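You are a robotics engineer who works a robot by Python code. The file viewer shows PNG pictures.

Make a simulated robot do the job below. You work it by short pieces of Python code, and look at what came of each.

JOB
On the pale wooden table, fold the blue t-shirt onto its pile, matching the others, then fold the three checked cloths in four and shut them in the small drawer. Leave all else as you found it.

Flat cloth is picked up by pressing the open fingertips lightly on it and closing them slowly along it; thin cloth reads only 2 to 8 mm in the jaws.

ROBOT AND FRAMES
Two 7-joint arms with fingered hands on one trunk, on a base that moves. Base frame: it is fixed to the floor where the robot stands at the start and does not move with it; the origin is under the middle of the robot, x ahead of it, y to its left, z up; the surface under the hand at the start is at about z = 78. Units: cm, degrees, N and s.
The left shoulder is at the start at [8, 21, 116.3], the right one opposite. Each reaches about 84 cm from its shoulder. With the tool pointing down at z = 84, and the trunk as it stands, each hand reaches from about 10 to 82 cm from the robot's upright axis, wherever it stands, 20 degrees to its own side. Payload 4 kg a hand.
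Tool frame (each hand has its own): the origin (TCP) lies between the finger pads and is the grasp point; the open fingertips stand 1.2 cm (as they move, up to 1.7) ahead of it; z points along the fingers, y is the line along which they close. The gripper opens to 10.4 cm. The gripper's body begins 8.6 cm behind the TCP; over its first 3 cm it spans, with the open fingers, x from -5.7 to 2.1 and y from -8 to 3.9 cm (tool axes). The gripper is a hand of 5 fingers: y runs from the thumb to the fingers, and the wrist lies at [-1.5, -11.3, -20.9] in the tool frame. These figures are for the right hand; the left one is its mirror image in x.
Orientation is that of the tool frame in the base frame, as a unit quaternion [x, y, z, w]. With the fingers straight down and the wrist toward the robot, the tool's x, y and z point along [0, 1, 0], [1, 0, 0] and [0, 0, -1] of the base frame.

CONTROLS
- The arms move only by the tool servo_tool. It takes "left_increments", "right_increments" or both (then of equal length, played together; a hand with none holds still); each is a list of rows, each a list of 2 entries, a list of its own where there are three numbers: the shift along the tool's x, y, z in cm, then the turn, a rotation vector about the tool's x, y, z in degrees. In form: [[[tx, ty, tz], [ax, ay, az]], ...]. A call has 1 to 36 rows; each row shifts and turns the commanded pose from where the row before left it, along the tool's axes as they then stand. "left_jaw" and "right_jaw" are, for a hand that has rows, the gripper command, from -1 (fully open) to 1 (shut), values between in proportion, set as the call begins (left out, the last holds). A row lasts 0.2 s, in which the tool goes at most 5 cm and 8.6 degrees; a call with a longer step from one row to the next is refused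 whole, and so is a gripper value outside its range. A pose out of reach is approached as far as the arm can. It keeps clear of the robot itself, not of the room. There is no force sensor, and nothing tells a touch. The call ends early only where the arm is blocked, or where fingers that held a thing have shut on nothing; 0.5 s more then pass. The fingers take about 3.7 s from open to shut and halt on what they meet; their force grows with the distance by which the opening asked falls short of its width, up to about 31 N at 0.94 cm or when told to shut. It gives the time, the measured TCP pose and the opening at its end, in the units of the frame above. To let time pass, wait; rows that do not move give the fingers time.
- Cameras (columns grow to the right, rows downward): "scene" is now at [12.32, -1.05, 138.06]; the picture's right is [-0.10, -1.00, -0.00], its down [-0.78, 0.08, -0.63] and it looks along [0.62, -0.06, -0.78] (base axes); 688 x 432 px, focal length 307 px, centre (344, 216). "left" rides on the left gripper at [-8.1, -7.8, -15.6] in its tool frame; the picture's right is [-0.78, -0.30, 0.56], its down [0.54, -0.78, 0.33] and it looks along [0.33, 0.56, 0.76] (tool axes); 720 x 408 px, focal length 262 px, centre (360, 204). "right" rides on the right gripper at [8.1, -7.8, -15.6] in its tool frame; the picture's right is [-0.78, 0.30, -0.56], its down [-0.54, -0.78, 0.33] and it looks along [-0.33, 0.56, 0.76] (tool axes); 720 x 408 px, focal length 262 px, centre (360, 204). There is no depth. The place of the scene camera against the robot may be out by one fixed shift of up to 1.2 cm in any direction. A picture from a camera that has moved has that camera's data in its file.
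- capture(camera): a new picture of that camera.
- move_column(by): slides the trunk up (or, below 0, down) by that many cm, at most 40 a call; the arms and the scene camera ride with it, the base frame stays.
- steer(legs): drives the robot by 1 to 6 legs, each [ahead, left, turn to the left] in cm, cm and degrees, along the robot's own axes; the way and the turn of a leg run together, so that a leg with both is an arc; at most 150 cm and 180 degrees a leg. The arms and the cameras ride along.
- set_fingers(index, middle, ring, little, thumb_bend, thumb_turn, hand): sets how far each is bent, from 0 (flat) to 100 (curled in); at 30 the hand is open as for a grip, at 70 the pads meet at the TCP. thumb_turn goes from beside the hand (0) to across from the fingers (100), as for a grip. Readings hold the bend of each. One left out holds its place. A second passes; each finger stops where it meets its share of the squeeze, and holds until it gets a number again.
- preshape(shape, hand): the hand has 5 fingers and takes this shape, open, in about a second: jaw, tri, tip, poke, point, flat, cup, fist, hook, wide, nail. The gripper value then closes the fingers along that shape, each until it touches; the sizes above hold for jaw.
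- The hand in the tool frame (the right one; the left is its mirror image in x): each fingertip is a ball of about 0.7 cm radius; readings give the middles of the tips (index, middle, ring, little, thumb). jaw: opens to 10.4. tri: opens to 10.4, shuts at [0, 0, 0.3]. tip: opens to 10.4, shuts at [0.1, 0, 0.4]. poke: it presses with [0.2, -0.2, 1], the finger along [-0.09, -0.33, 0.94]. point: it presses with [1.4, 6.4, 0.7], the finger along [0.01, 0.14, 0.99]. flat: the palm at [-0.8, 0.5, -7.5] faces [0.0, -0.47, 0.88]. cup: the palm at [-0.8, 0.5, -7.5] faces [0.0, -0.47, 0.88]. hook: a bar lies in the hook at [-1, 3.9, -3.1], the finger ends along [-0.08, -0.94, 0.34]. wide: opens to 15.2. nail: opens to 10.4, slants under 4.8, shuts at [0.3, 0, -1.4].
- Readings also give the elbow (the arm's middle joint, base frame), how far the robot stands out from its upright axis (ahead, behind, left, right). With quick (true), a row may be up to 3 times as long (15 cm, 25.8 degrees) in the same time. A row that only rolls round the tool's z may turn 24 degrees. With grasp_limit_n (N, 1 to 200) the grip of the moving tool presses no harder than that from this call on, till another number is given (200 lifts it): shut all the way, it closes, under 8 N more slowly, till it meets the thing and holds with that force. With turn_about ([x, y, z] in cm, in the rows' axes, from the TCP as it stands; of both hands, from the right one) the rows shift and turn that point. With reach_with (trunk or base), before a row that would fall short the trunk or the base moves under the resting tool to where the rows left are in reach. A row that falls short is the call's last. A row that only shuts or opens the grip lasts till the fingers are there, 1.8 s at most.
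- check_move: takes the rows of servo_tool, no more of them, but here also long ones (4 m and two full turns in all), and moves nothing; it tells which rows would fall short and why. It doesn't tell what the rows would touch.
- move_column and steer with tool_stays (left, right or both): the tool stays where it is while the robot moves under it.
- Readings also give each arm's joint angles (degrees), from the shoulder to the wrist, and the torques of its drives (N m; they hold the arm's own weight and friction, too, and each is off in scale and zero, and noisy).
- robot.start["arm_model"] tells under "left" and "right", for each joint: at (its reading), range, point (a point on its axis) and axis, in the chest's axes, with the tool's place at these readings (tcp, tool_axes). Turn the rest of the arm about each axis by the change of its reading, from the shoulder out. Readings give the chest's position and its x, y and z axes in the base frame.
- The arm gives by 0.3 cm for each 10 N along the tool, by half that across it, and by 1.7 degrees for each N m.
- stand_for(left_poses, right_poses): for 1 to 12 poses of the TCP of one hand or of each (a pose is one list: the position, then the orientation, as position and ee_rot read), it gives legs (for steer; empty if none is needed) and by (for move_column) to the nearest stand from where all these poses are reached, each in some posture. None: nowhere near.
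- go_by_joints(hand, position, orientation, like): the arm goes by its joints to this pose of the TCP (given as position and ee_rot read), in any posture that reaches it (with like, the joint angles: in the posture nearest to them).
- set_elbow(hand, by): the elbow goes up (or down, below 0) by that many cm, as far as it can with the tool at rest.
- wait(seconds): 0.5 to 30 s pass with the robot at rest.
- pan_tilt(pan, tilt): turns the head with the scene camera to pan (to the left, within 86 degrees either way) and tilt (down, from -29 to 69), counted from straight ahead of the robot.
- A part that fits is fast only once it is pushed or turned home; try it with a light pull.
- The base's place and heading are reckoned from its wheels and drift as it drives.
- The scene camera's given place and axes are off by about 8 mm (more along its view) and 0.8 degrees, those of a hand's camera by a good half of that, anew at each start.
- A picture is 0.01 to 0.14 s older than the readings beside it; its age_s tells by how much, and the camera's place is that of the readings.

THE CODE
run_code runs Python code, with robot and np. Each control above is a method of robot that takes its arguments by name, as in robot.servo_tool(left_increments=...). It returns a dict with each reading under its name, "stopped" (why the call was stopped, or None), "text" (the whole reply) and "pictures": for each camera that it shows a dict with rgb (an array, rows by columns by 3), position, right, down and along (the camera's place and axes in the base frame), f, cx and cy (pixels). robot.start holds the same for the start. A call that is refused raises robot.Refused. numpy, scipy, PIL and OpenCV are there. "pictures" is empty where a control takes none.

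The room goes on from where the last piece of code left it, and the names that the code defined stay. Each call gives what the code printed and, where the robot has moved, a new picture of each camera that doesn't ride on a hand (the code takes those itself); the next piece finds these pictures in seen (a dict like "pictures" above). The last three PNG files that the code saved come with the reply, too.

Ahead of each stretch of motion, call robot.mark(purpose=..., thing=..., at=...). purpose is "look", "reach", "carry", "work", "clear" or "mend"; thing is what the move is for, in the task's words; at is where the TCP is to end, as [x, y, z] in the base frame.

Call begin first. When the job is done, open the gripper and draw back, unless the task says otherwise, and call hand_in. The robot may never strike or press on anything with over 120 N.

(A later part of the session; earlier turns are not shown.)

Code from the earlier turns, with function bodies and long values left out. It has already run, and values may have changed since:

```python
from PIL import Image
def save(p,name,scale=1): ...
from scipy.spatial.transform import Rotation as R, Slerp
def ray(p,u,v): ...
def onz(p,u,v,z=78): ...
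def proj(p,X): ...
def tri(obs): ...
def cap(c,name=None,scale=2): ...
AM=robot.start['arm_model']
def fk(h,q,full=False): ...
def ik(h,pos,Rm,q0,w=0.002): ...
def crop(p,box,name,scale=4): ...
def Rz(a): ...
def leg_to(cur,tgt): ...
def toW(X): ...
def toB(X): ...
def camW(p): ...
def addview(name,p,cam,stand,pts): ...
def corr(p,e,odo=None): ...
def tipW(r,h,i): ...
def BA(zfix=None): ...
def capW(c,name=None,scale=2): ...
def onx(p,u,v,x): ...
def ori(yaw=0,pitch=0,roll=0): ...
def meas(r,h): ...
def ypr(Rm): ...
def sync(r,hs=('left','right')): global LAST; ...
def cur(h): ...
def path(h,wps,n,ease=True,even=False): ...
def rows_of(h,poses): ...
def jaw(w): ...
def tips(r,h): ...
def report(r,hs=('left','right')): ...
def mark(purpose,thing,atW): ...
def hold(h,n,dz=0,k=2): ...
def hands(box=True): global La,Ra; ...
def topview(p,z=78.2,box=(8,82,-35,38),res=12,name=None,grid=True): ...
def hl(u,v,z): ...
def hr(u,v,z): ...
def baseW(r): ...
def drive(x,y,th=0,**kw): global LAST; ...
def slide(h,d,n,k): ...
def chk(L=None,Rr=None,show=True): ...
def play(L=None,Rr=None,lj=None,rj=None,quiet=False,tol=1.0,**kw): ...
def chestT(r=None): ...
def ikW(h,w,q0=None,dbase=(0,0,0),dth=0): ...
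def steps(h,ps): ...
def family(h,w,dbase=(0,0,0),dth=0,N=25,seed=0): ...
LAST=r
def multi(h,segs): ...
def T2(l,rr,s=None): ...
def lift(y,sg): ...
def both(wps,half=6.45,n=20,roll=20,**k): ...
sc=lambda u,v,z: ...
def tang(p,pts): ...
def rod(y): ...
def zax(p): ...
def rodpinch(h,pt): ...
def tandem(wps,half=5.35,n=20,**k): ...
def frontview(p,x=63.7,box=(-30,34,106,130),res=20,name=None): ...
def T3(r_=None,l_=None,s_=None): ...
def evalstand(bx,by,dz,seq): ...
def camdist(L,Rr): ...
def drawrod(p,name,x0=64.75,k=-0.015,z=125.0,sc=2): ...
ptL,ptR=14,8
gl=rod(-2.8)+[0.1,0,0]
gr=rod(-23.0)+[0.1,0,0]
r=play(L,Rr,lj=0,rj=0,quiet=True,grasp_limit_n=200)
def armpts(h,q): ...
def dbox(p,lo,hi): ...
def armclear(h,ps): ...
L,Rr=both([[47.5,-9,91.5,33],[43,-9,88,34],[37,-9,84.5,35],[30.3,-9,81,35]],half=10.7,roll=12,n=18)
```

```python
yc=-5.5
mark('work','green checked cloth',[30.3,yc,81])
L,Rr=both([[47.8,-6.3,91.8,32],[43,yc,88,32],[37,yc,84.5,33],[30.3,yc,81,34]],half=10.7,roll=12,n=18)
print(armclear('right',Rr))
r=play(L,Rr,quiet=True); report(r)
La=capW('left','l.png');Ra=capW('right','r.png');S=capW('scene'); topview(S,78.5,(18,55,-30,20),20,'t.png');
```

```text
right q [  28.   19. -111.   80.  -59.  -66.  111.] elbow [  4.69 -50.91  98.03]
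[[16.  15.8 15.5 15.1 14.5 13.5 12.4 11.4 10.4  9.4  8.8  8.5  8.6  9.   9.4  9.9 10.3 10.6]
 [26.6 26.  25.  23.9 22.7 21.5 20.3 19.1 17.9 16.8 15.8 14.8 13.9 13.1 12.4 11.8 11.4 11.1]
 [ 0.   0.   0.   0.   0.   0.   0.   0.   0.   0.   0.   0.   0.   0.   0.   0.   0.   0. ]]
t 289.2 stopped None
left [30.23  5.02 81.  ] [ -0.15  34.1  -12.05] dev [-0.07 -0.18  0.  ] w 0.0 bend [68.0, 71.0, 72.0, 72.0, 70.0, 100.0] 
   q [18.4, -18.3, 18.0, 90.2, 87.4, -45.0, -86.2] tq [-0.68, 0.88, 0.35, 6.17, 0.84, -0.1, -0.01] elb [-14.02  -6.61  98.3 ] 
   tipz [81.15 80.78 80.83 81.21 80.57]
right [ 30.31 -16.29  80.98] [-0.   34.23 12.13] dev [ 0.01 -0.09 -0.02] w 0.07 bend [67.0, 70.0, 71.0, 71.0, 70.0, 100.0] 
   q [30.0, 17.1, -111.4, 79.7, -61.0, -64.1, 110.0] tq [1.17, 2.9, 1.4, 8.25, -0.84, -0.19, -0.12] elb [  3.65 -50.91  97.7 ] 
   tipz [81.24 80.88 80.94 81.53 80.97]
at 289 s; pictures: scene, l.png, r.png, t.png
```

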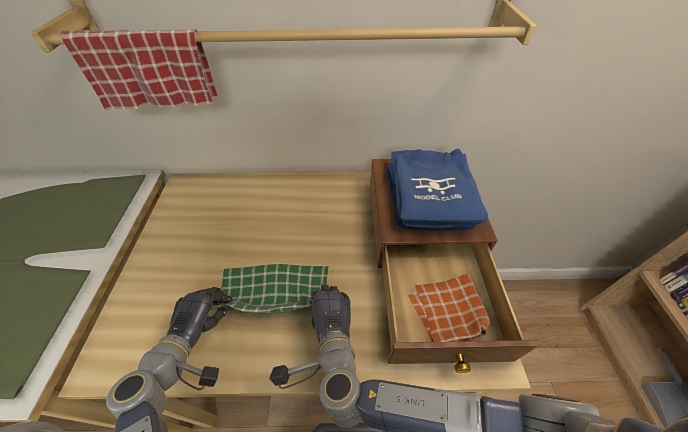

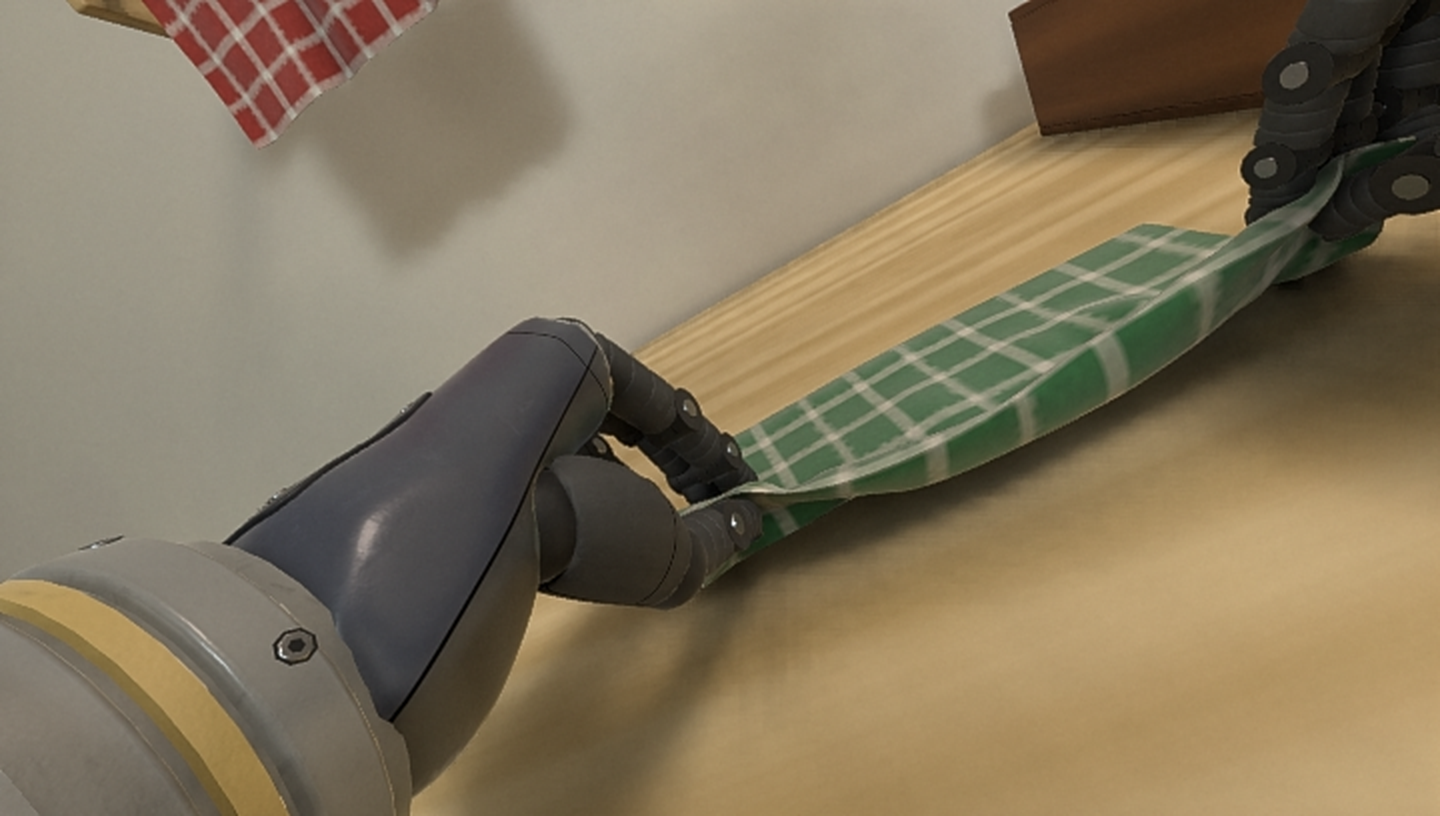

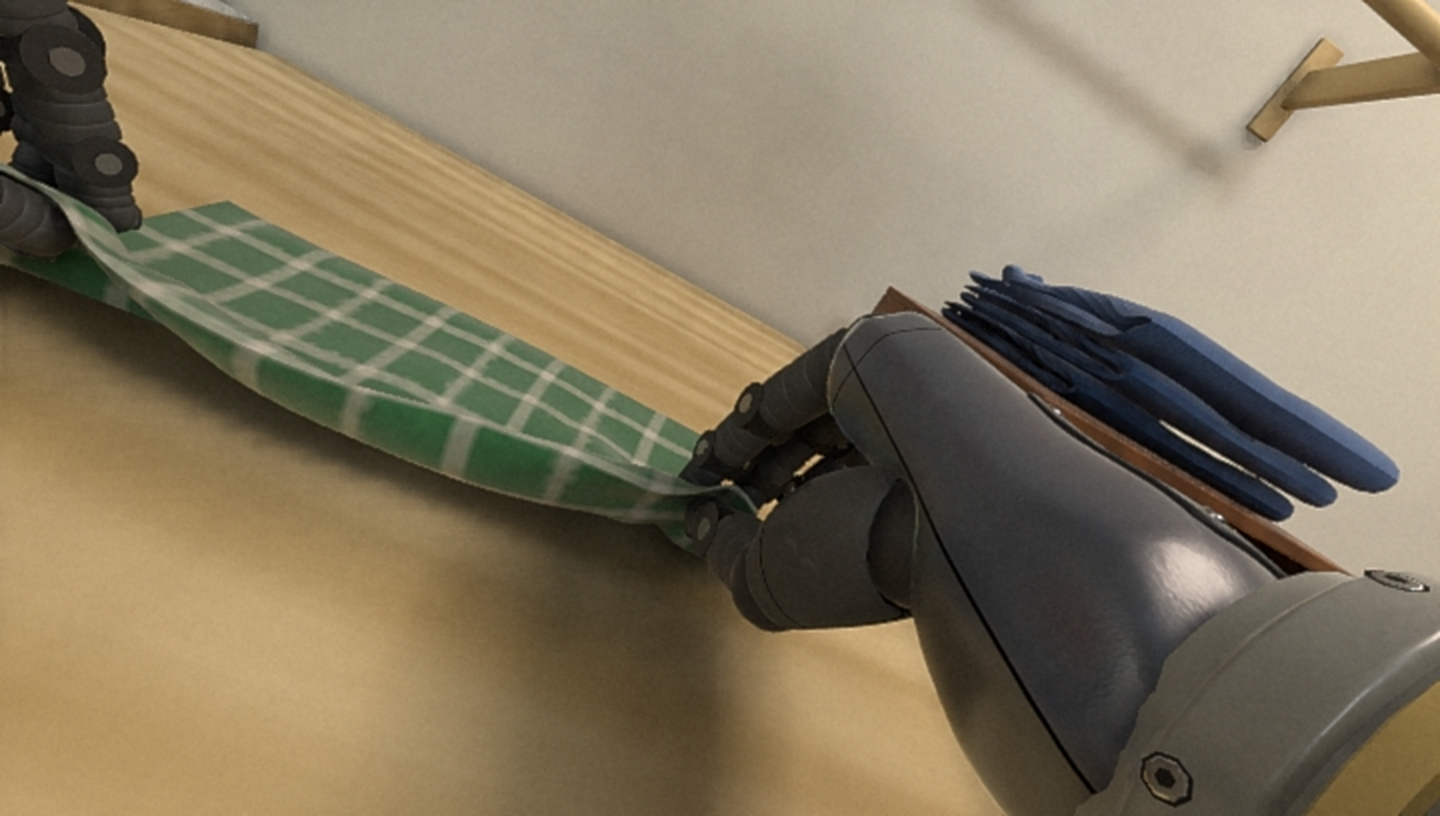

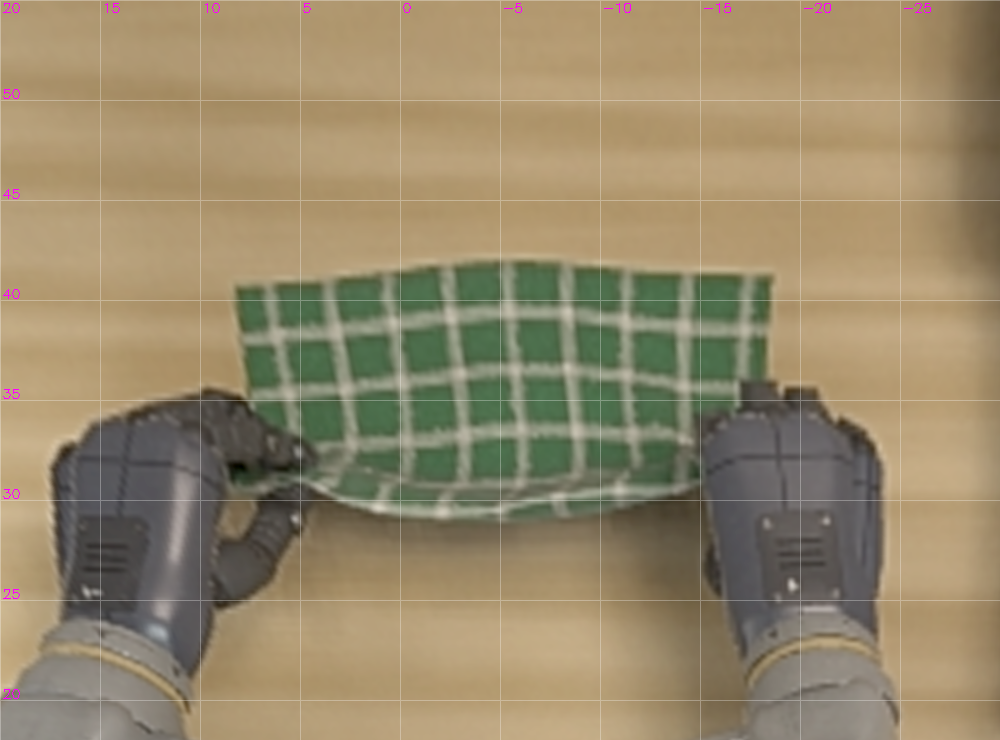

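```python
mark('clear','green checked cloth',[26,yc,87])
L,Rr=both([[28.3,yc,81.2,30],[26.6,yc,81.6,25],[26,yc,87,20]],half=10.9,roll=12,n=12,even=True,ease=False)
r=play(L,Rr,lj=4.5,rj=4.5,quiet=True); report(r)
La=capW('left','l.png');Ra=capW('right','r.png');S=capW('scene'); topview(S,78.5,(18,55,-30,20),20,'t.png');
```

```text
t 292.6 stopped None
left [26.02  5.18 86.97] [  0.09  19.96 -12.09] dev [ 0.02 -0.22 -0.03] w 4.42 bend [53.0, 53.0, 53.0, 52.0, 53.0, 100.0] 
   q [15.9, -21.8, 23.0, 112.3, 57.5, -57.0, -49.5] tq [-0.31, 0.96, 0.36, 6.6, 0.74, 0.69, 0.03] elb [-15.71  -6.76  99.  ] 
   tipz [87.71 87.34 87.45 88.39 85.74]
right [ 26.02 -16.53  86.98] [ 0.04 20.25 12.01] dev [ 0.02 -0.13 -0.02] w 4.65 bend [53.0, 53.0, 53.0, 53.0, 51.0, 100.0] 
   q [35.9, 17.3, -112.7, 101.4, -39.4, -73.5, 87.3] tq [0.6, 1.82, 1.72, 7.93, -0.86, 0.29, -0.08] elb [  3.09 -51.75  97.8 ] 
   tipz [87.81 87.5  87.52 88.37 85.59]
at 293 s; pictures: scene, l.png, r.png, t.png
```

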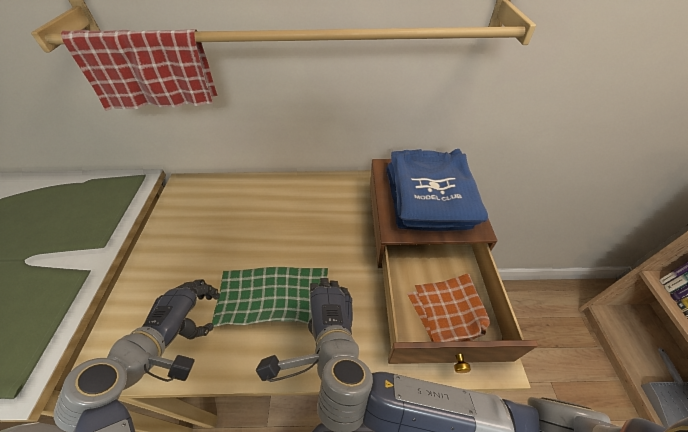

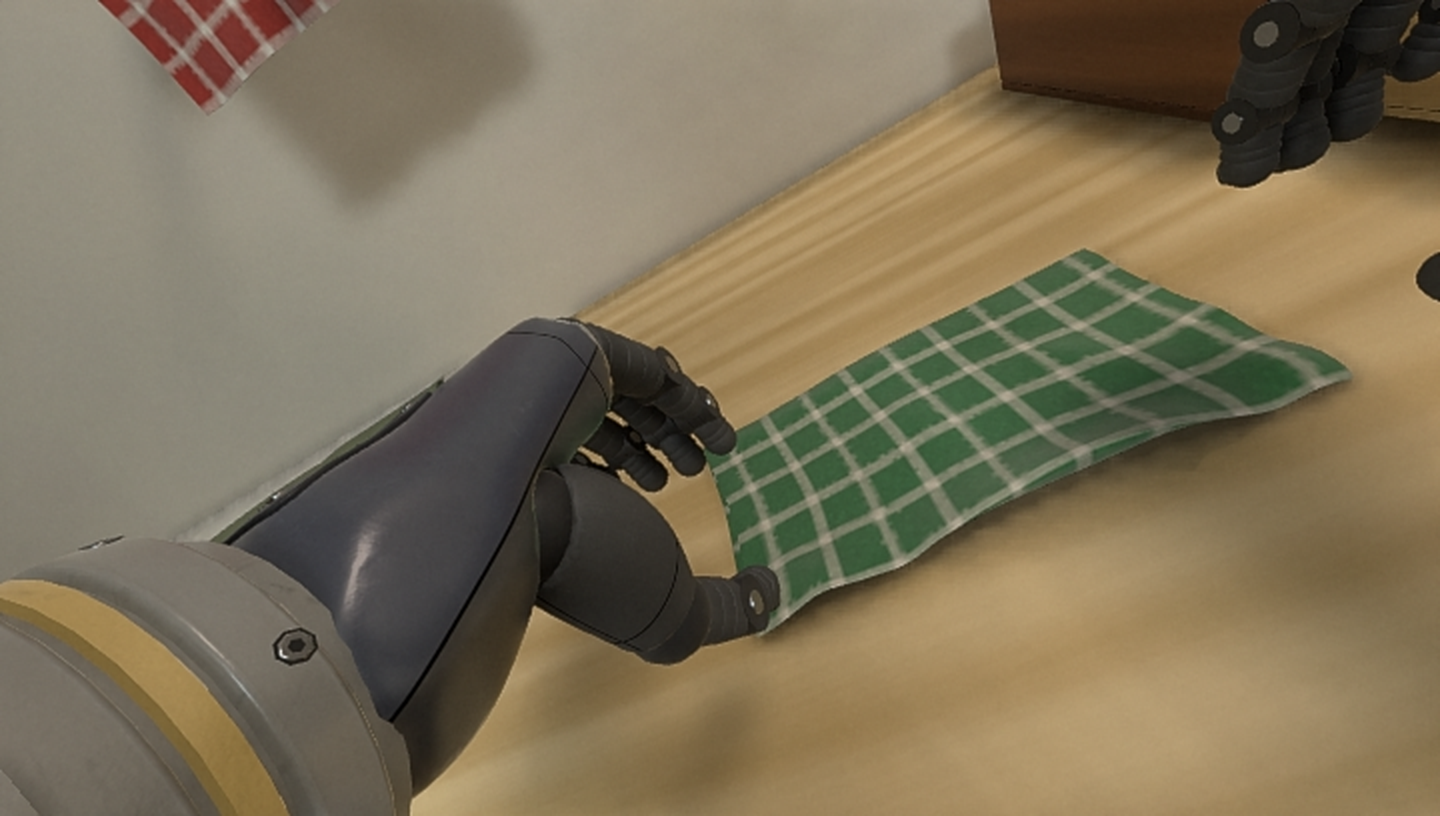

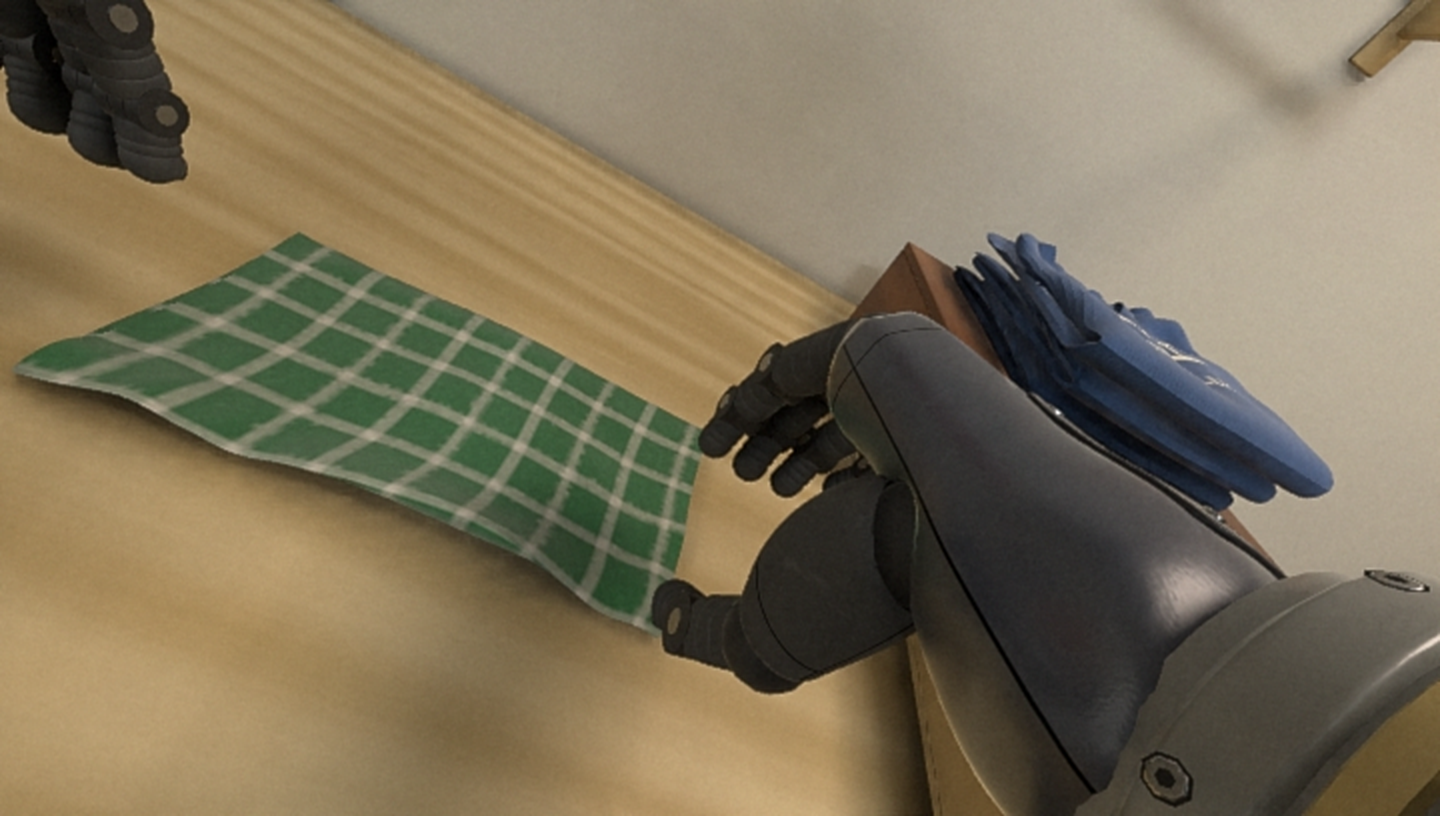

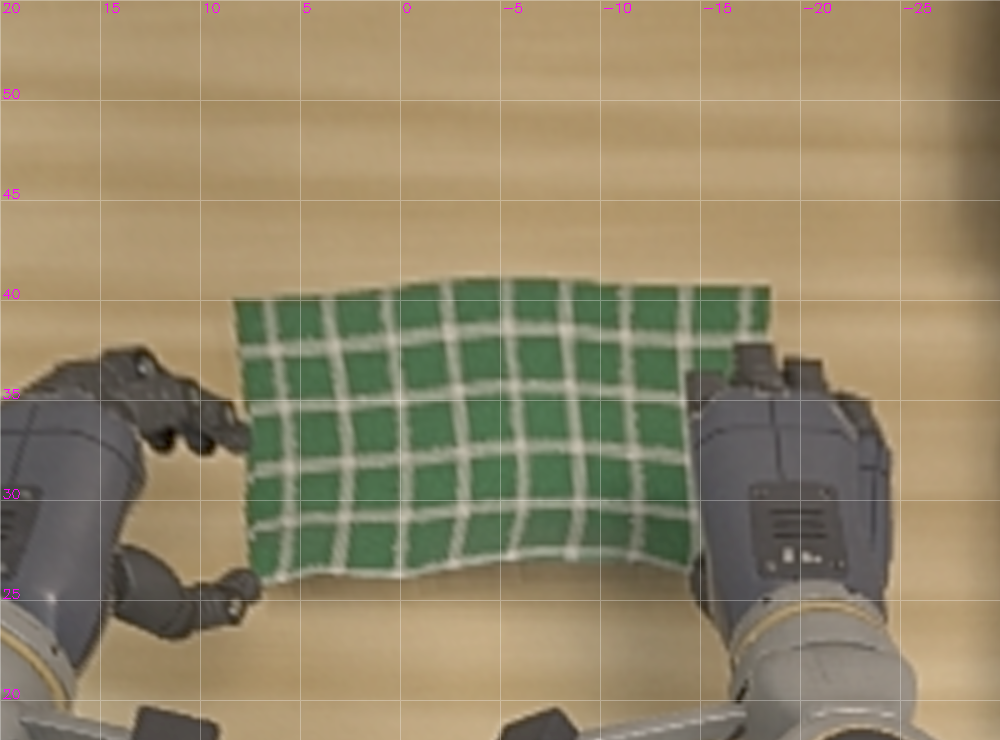

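```python
a=topview(La,78.6,(22,44,-20,10),24); b=topview(Ra,78.6,(22,44,-20,10),24); Image.fromarray(np.hstack([a,b])).save('t1.png')
for n,l,rr in [('v3',(904,557),(240,446)),('v4',(958,522),(318,467)),('v5',(1014,490),(392,490)),('v6',(1085,451),(462,517)),('v7',(1165,424),(530,548)),('farv5',(925,328),(524,341)),('farL',(708,453),(298,233)),('farR',(1085,249),(704,430))]: print(n,*T2(l,rr))
```

```text
v3 [26.29  0.17 79.04] 0.5
v4 [26.62 -2.58 79.3 ] 0.6
v5 [27.02 -5.31 79.21] 0.4
v6 [26.81 -8.35 79.87] 1.3
v7 [ 26.65 -11.39  79.78] 0.1
farv5 [35.52 -6.27 82.63] 0.6
farL [39.77  8.47 78.54] 1.4
farR [ 40.1  -17.65  78.93] 0.2
at 293 s; pictures: t1.png
```

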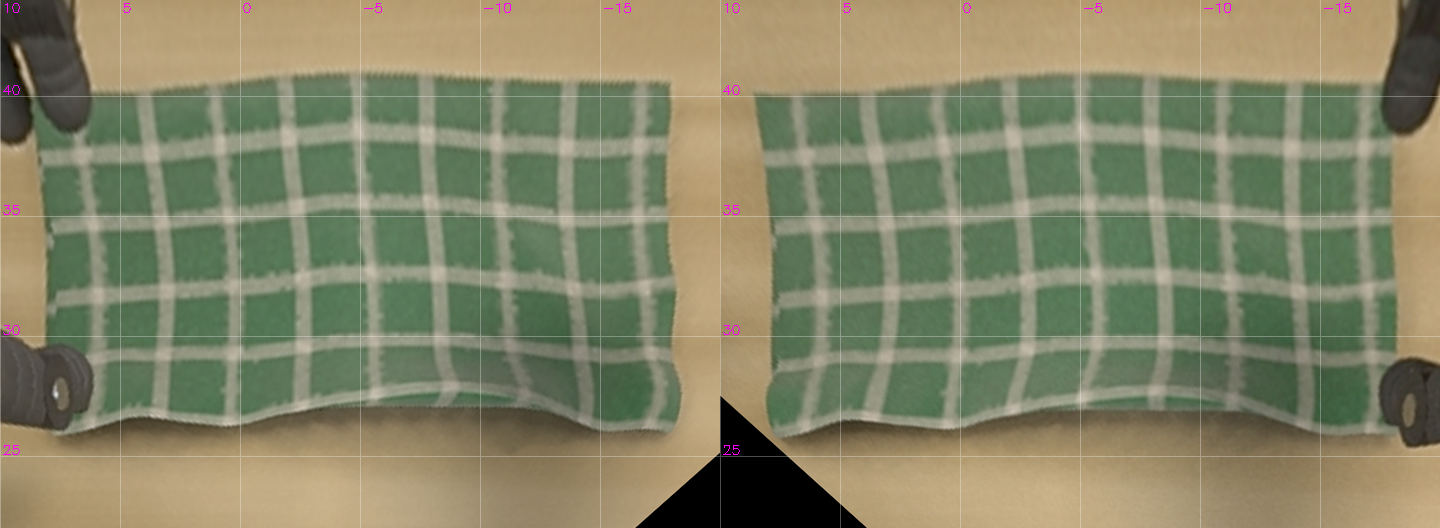

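```python
xc,y2,sk,hf=32.85,-4.55,1.2,4.75
def tpose(xc,y,z,s,l=0,half=4.75):
    return ([xc+half*np.cos(np.radians(s)),y+half*np.sin(np.radians(s)),z,-90+s,-l,0],[xc-half*np.cos(np.radians(s)),y-half*np.sin(np.radians(s)),z,90+s,l,0])
tl,tr=tpose(xc,y2,81.6,sk)
L=path('left',[[33,3.5,88,-40,10,-6],[37.4,-3.8,85,-82,1,-1],tl],20)
Rr=path('right',[[26.2,-12,88,45,10,6],[27.9,-5.6,85,86,1,1],tr],20)
print(camdist(L,Rr),steps('left',L),steps('right',Rr),chk(L,Rr))
print(armclear('right',Rr))
q=np.array(LAST['right_joint angles'])
for w in list(Rr)+list(np.linspace(tr,[26,-20,97,90,0,0],8))+list(np.linspace([26,-20,97,90,0,0],[25,-33,95,90,0,0],5))+list(np.linspace([25,-33,95,90,0,0],[25,-47,83,90,-8,0],6)):
    q,e=ikW('right',w,q); print(np.round(w),np.round(q),round(e,2),np.round(armpts('right',q)[3]))
```

```text
every row is in reach
[13.1 14.1 15.2 16.4 17.6 18.8 18.2 17.3 16.2 14.3 12.3 10.5  9.2  8.7  8.6  8.7  8.8  9.   9.1  9.2] (np.float64(1.6), np.float64(7.0)) (np.float64(1.2), np.float64(7.2)) True
right q [ -6.  62. -99.  60.  89. -35. -32.] elbow [ 22.93 -43.48 112.47]
[[14.6 14.6 14.6 14.7 14.9 15.1 15.6 16.4 17.1 17.8 18.7 19.5 20.3 20.6 20.5 20.3 19.8 19.2 18.6 18.2]
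 [20.5 20.9 21.3 21.8 22.3 22.7 23.1 23.4 23.7 23.8 23.8 23.6 23.3 22.9 22.4 21.9 21.1 20.2 19.4 18.8]
 [ 0.   0.   0.   0.   0.   0.   0.   0.   0.   0.   0.   0.   0.   0.   0.   0.   0.   0.   0.   0. ]]
[ 26. -16.  87.   3.  19.  12.] [  36.   19. -112.  102.  -36.  -72.   85.] 0.0 [  3. -52.  98.]
[ 26. -16.  87.   6.  19.  11.] [  36.   21. -112.  103.  -32.  -69.   82.] 0.0 [  4. -53.  98.]
[ 26. -15.  87.  11.  18.  10.] [  36.   23. -111.  104.  -27.  -67.   78.] 0.0 [  5. -53.  99.]
[ 26. -15.  88.  16.  16.  10.] [  35.   26. -109.  105.  -21.  -64.   74.] 0.0 [  7. -54. 100.]
[ 26. -14.  88.  22.  15.   9.] [  33.   30. -108.  105.  -14.  -61.   69.] 0.0 [  8. -54. 101.]
[ 26. -14.  88.  29.  14.   8.] [  30.   35. -106.  104.   -6.  -58.   64.] 0.0 [ 10. -55. 102.]
[ 26. -13.  88.  36.  12.   7.] [  27.   40. -104.  103.    3.  -54.   59.] 0.0 [ 13. -55. 104.]
[ 26. -12.  88.  42.  11.   6.] [  24.   45. -103.  101.   12.  -50.   54.] 0.0 [ 15. -55. 106.]
[ 26. -11.  88.  49.   9.   5.] [  21.   51. -103.   98.   21.  -46.   48.] 0.0 [ 18. -55. 108.]
[ 26. -10.  88.  56.   7.   5.] [  17.   57. -103.   94.   32.  -42.   41.] 0.0 [ 20. -54. 110.]
[27. -9. 87. 63.  6.  4.] [  13.   62. -104.   90.   43.  -37.   32.] 0.0 [ 22. -52. 113.]
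[27. -8. 87. 70.  4.  3.] [   8.   66. -105.   85.   55.  -33.   21.] 0.0 [ 23. -50. 115.]
[27. -7. 87. 76.  3.  2.] [   5.   67. -105.   80.   67.  -32.    8.] 0.0 [ 24. -49. 115.]
[28. -7. 86. 81.  2.  2.] [   2.   67. -104.   75.   75.  -33.   -4.] 0.0 [ 24. -47. 115.]
[28. -6. 85. 84.  1.  1.] [  -0.   67. -102.   71.   81.  -34.  -13.] 0.0 [ 24. -46. 115.]
[28. -5. 85. 87.  1.  1.] [  -2.   66. -101.   68.   84.  -35.  -19.] 0.0 [ 24. -45. 114.]
[28. -5. 84. 89.  0.  1.] [  -3.   65. -100.   66.   86.  -35.  -24.] 0.0 [ 24. -45. 114.]
[28. -5. 83. 90.  0.  0.] [  -5.   64. -100.   63.   87.  -36.  -27.] 0.0 [ 23. -44. 113.]
[28. -5. 82. 91.  0.  0.] [ -6.  63. -99.  61.  88. -36. -30.] 0.0 [ 23. -44. 113.]
[28. -5. 82. 91. -0.  0.] [ -6.  62. -99.  60.  89. -35. -32.] 0.0 [ 23. -43. 112.]
[28. -5. 82. 91.  0.  0.] [ -6.  62. -99.  60.  89. -35. -32.] 0.0 [ 23. -43. 112.]
[28. -7. 84. 91.  0.  0.] [  -0.   64. -101.   68.   86.  -37.  -27.] 0.0 [ 23. -46. 114.]
[28. -9. 86. 91.  0.  0.] [   5.   67. -102.   75.   85.  -38.  -24.] 0.0 [ 24. -49. 115.]
[ 27. -11.  88.  91.   0.   0.] [  10.   69. -103.   82.   85.  -40.  -22.] 0.0 [ 24. -51. 116.]
[ 27. -13.  90.  91.   0.   0.] [  15.   72. -103.   87.   85.  -42.  -21.] 0.0 [ 23. -54. 117.]
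[ 27. -16.  93.  90.   0.   0.] [  20.   74. -102.   93.   86.  -44.  -21.] 0.0 [ 23. -56. 119.]
[ 26. -18.  95.  90.   0.   0.] [  24.   77. -101.   97.   88.  -46.  -21.] 0.0 [ 22. -58. 120.]
[ 26. -20.  97.  90.   0.   0.] [ 29.  79. -99. 101.  91. -48. -22.] 0.0 [ 21. -61. 121.]
[ 26. -20.  97.  90.   0.   0.] [ 29.  79. -99. 101.  91. -48. -22.] 0.0 [ 21. -61. 121.]
[ 26. -23.  96.  90.   0.   0.] [  36.   79. -100.  104.   92.  -49.  -27.] 0.0 [ 19. -63. 121.]
[ 26. -26.  96.  90.   0.   0.] [  43.   78. -102.  106.   94.  -49.  -32.] 0.0 [ 16. -66. 120.]
[ 25. -30.  96.  90.   0.   0.] [  49.   77. -103.  108.   96.  -51.  -39.] 0.0 [ 14. -68. 120.]
[ 25. -33.  95.  90.   0.   0.] [  56.   77. -104.  108.   99.  -53.  -46.] 0.0 [ 11. -70. 120.]
[ 25. -33.  95.  90.   0.   0.] [  56.   77. -104.  108.   99.  -53.  -46.] 0.0 [ 11. -70. 120.]
[ 25. -36.  93.  90.  -2.   0.] [  60.   75. -107.  106.   98.  -53.  -51.] 0.0 [  9. -71. 119.]
[ 25. -39.  90.  90.  -3.   0.] [  63.   74. -110.  104.   98.  -53.  -57.] 0.0 [  8. -71. 119.]
[ 25. -41.  88.  90.  -5.   0.] [  66.   73. -113.  101.   97.  -53.  -62.] 0.0 [  6. -72. 118.]
[ 25. -44.  85.  90.  -6.   0.] [  68.   71. -115.   97.   97.  -53.  -68.] 0.0 [  5. -72. 117.]
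[ 25. -47.  83.  90.  -8.   0.] [  70.   70. -117.   93.   97.  -53.  -73.] 0.0 [  4. -72. 117.]
at 293 s; pictures: scene
```

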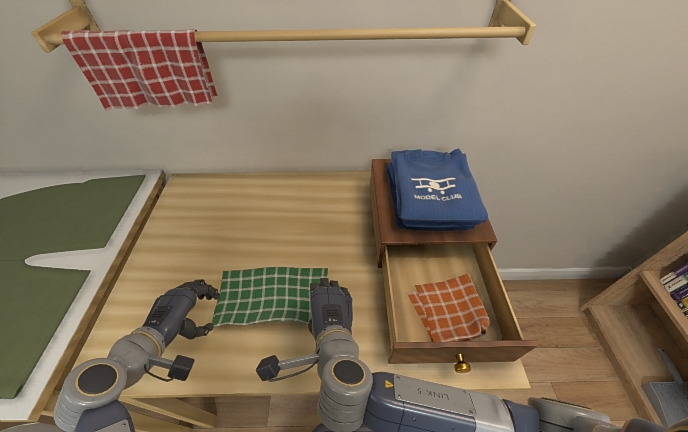

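```python
mark('reach','green checked cloth',[xc,y2,79])
L=path('left',[[34,3.5,88,-40,10,-6],[38.3,-3.8,85,-83,1,-1],tl],20)
Rr=path('right',[[25.8,-12,88,45,10,6],[27.3,-5.6,85,87,1,1],tr],20)
print(camdist(L,Rr),steps('left',L),steps('right',Rr))
r=play(L,Rr,lj=4.6,rj=5.0,quiet=True); report(r)
La=capW('left','l.png');Ra=capW('right','r.png');S=capW('scene')
a=topview(La,78.6,(22,44,-20,10),24); b=topview(Ra,78.6,(22,44,-20,10),24); Image.fromarray(np.hstack([a,b])).save('t1.png')
print(tips(r,'left'),tips(r,'right'))
```

```text
[13.1 14.  15.1 16.3 17.6 18.8 18.5 17.8 16.7 15.  13.3 11.7 10.7 10.2 10.1 10.   9.8  9.6  9.4  9.2] (np.float64(1.6), np.float64(7.4)) (np.float64(1.2), np.float64(7.4))
t 296.9 stopped None
left [37.67 -4.59 81.59] [-88.74   0.15   0.07] dev [ 0.07 -0.14 -0.01] w 4.55 bend [53.0, 52.0, 53.0, 52.0, 52.0, 100.0] 
   q [7.8, 30.2, 8.0, 62.9, 32.6, -100.2, -99.4] tq [-0.45, 10.8, -0.21, 5.62, 0.84, 0.03, -0.02] elb [ 9.74 -0.99 99.2 ] 
   tipz [81.15 81.16 81.61 82.8  81.27]
right [28.17 -4.66 81.59] [91.16  0.07 -0.15] dev [ 0.07 -0.01 -0.01] w 4.95 bend [51.0, 51.0, 51.0, 51.0, 50.0, 100.0] 
   q [-6.5, 64.5, -102.9, 61.1, 91.2, -32.9, -30.0] tq [0.93, 12.12, 4.04, 3.71, 0.14, 0.65, -0.03] elb [ 23.7  -43.51 113.6 ] 
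   tipz [81.2  81.33 81.59 82.78 81.27]
[[37.12 -7.62 81.15]
 [38.93 -7.55 81.16]
 [40.49 -7.51 81.61]
 [41.96 -7.85 82.8 ]
 [37.59 -1.47 81.27]] [[27.51 -1.49 81.2 ]
 [29.17 -1.47 81.33]
 [30.92 -1.24 81.59]
 [32.41 -1.07 82.78]
 [28.18 -7.97 81.27]]
at 297 s; pictures: scene, l.png, r.png, t1.png
```

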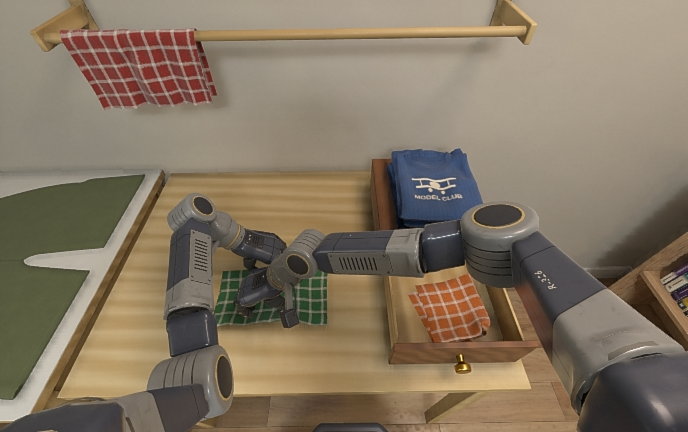

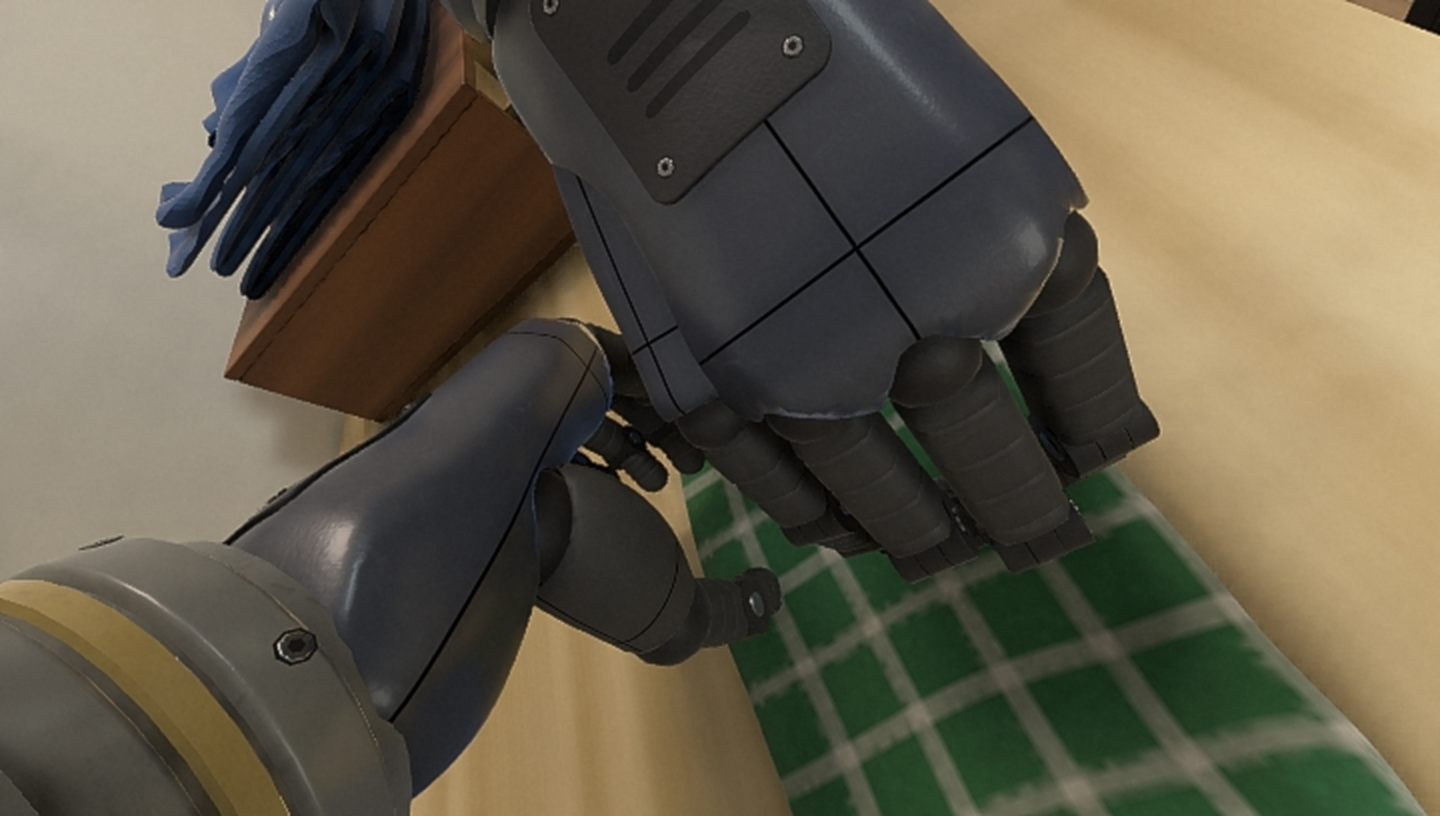

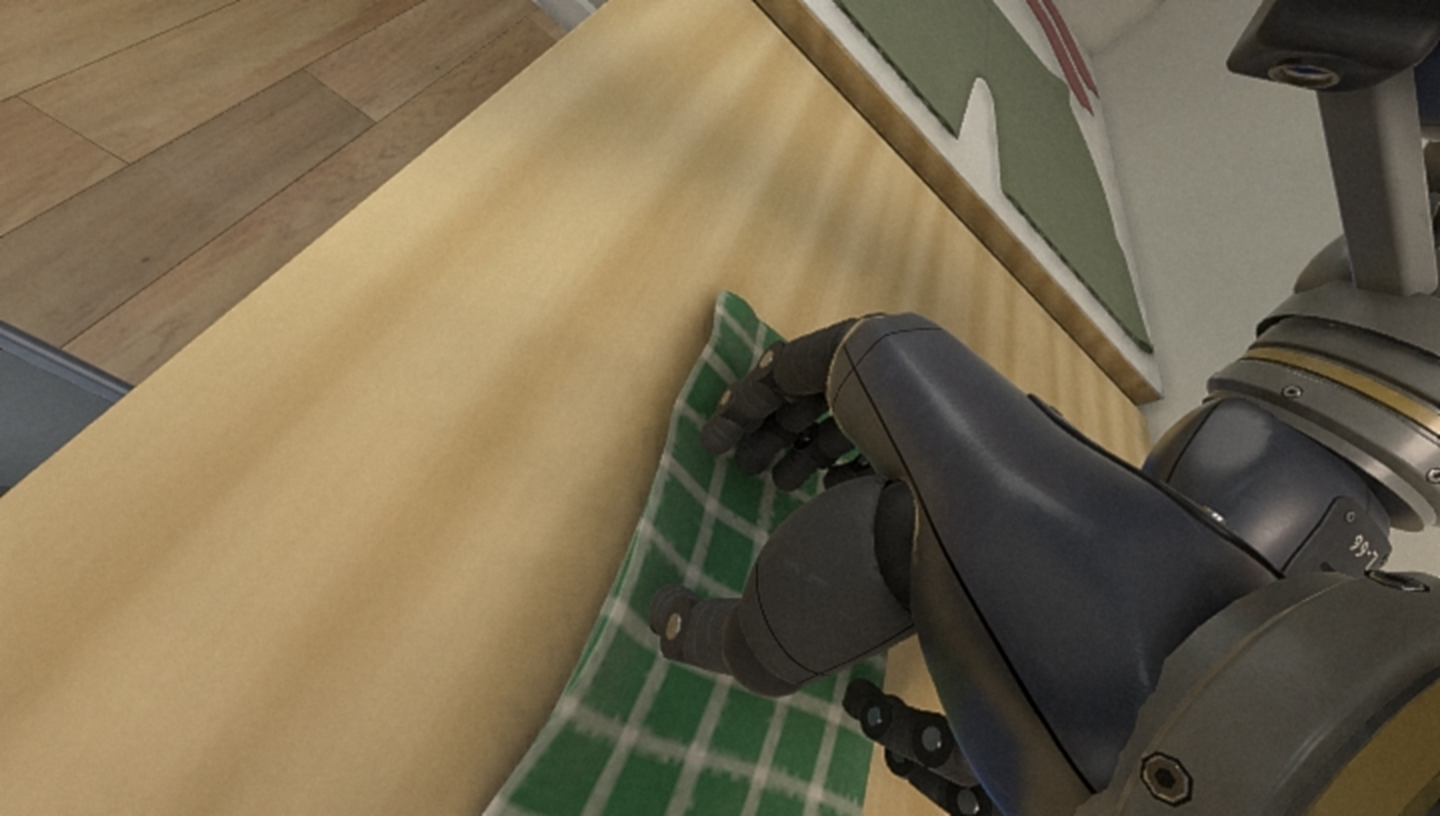

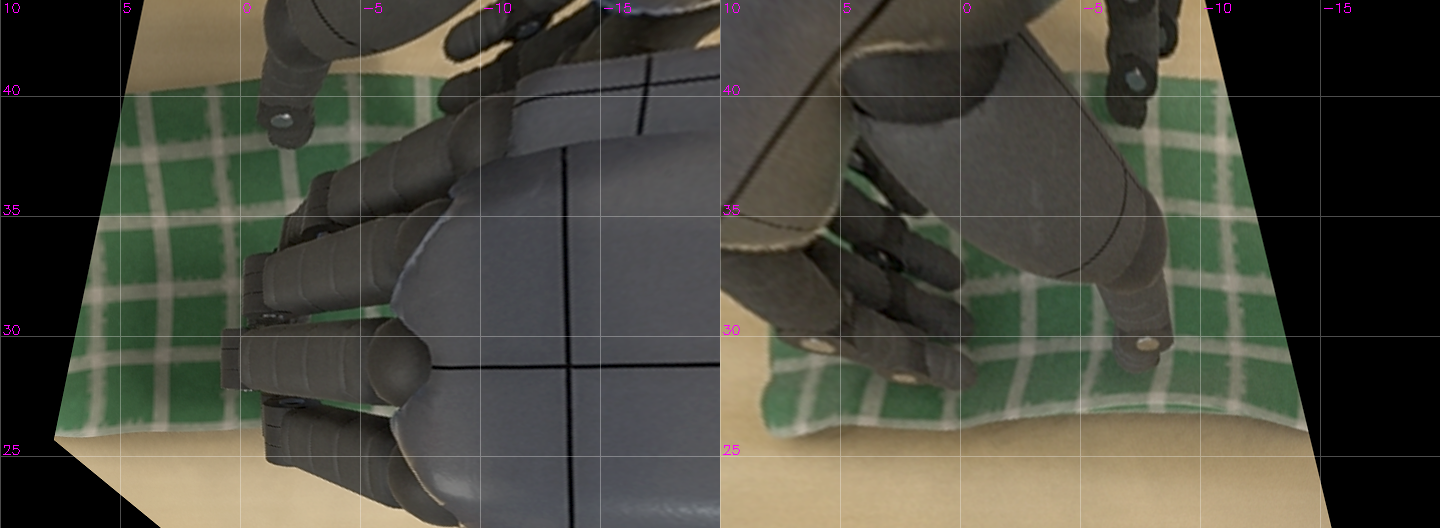

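```python
tl,tr=tpose(xc,y2+0.05,78.98,sk); tl[4]=1.3
r=play(path('left',[tl],5),path('right',[tr],5),quiet=True); report(r)
S1_=capW('scene')
r=play(hold('left',10,-0.05),hold('right',10,-0.05),lj=0,rj=0,quiet=True); report(r)
La=capW('left','l.png');Ra=capW('right','r.png');S=capW('scene')
a=topview(S1_,78.6,(22,44,-20,10),24); b=topview(S,78.6,(22,44,-20,10),24); Image.fromarray(np.hstack([a,b])).save('t1.png')
```

```text
t 298.4 stopped None
left [37.68 -4.56 79.31] [-88.74   1.13   0.07] dev [ 0.08 -0.16  0.33] w 4.62 bend [53.0, 52.0, 53.0, 52.0, 51.0, 100.0] 
   q [8.5, 30.3, 8.2, 57.6, 32.9, -96.7, -102.6] tq [-1.0, 7.83, -0.51, 3.67, 0.25, 0.58, -0.08] elb [ 9.81 -0.92 99.3 ] 
   tipz [78.92 78.93 79.38 80.58 78.94]
right [28.16 -4.59 79.26] [91.16  0.17 -0.19] dev [0.06 0.01 0.28] w 4.98 bend [51.0, 51.0, 51.0, 51.0, 50.0, 100.0] 
   q [-8.3, 61.5, -102.4, 56.4, 93.2, -31.3, -34.8] tq [1.28, 9.89, 2.12, 2.58, -0.01, 0.14, -0.06] elb [ 22.92 -42.73 112.3 ] 
   tipz [78.88 78.93 79.27 80.45 78.99]
t 302.7 stopped None
left [37.63 -4.63 79.39] [-88.84   1.34  -0.01] dev [ 0.03 -0.23  0.46] w 0.0 bend [71.0, 72.0, 72.0, 72.0, 62.0, 100.0] 
   q [8.5, 30.4, 8.2, 57.6, 33.1, -96.9, -102.5] tq [-0.23, 8.7, 0.14, 3.39, -0.01, 0.92, -0.2] elb [ 9.87 -0.84 99.3 ] 
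   tipz [79.09 79.08 79.36 80.54 79.18]
right [28.13 -4.56 79.38] [91.16  0.39 -0.27] dev [0.02 0.04 0.45] w 0.0 bend [70.0, 70.0, 71.0, 72.0, 68.0, 100.0] 
   q [-8.2, 61.6, -102.4, 56.6, 93.2, -31.2, -34.8] tq [1.12, 9.25, 1.86, 1.49, -0.12, 0.06, -0.13] elb [ 22.99 -42.8  112.3 ] 
   tipz [79.02 78.96 79.33 80.54 79.04]
at 303 s; pictures: scene, l.png, r.png, t1.png
```

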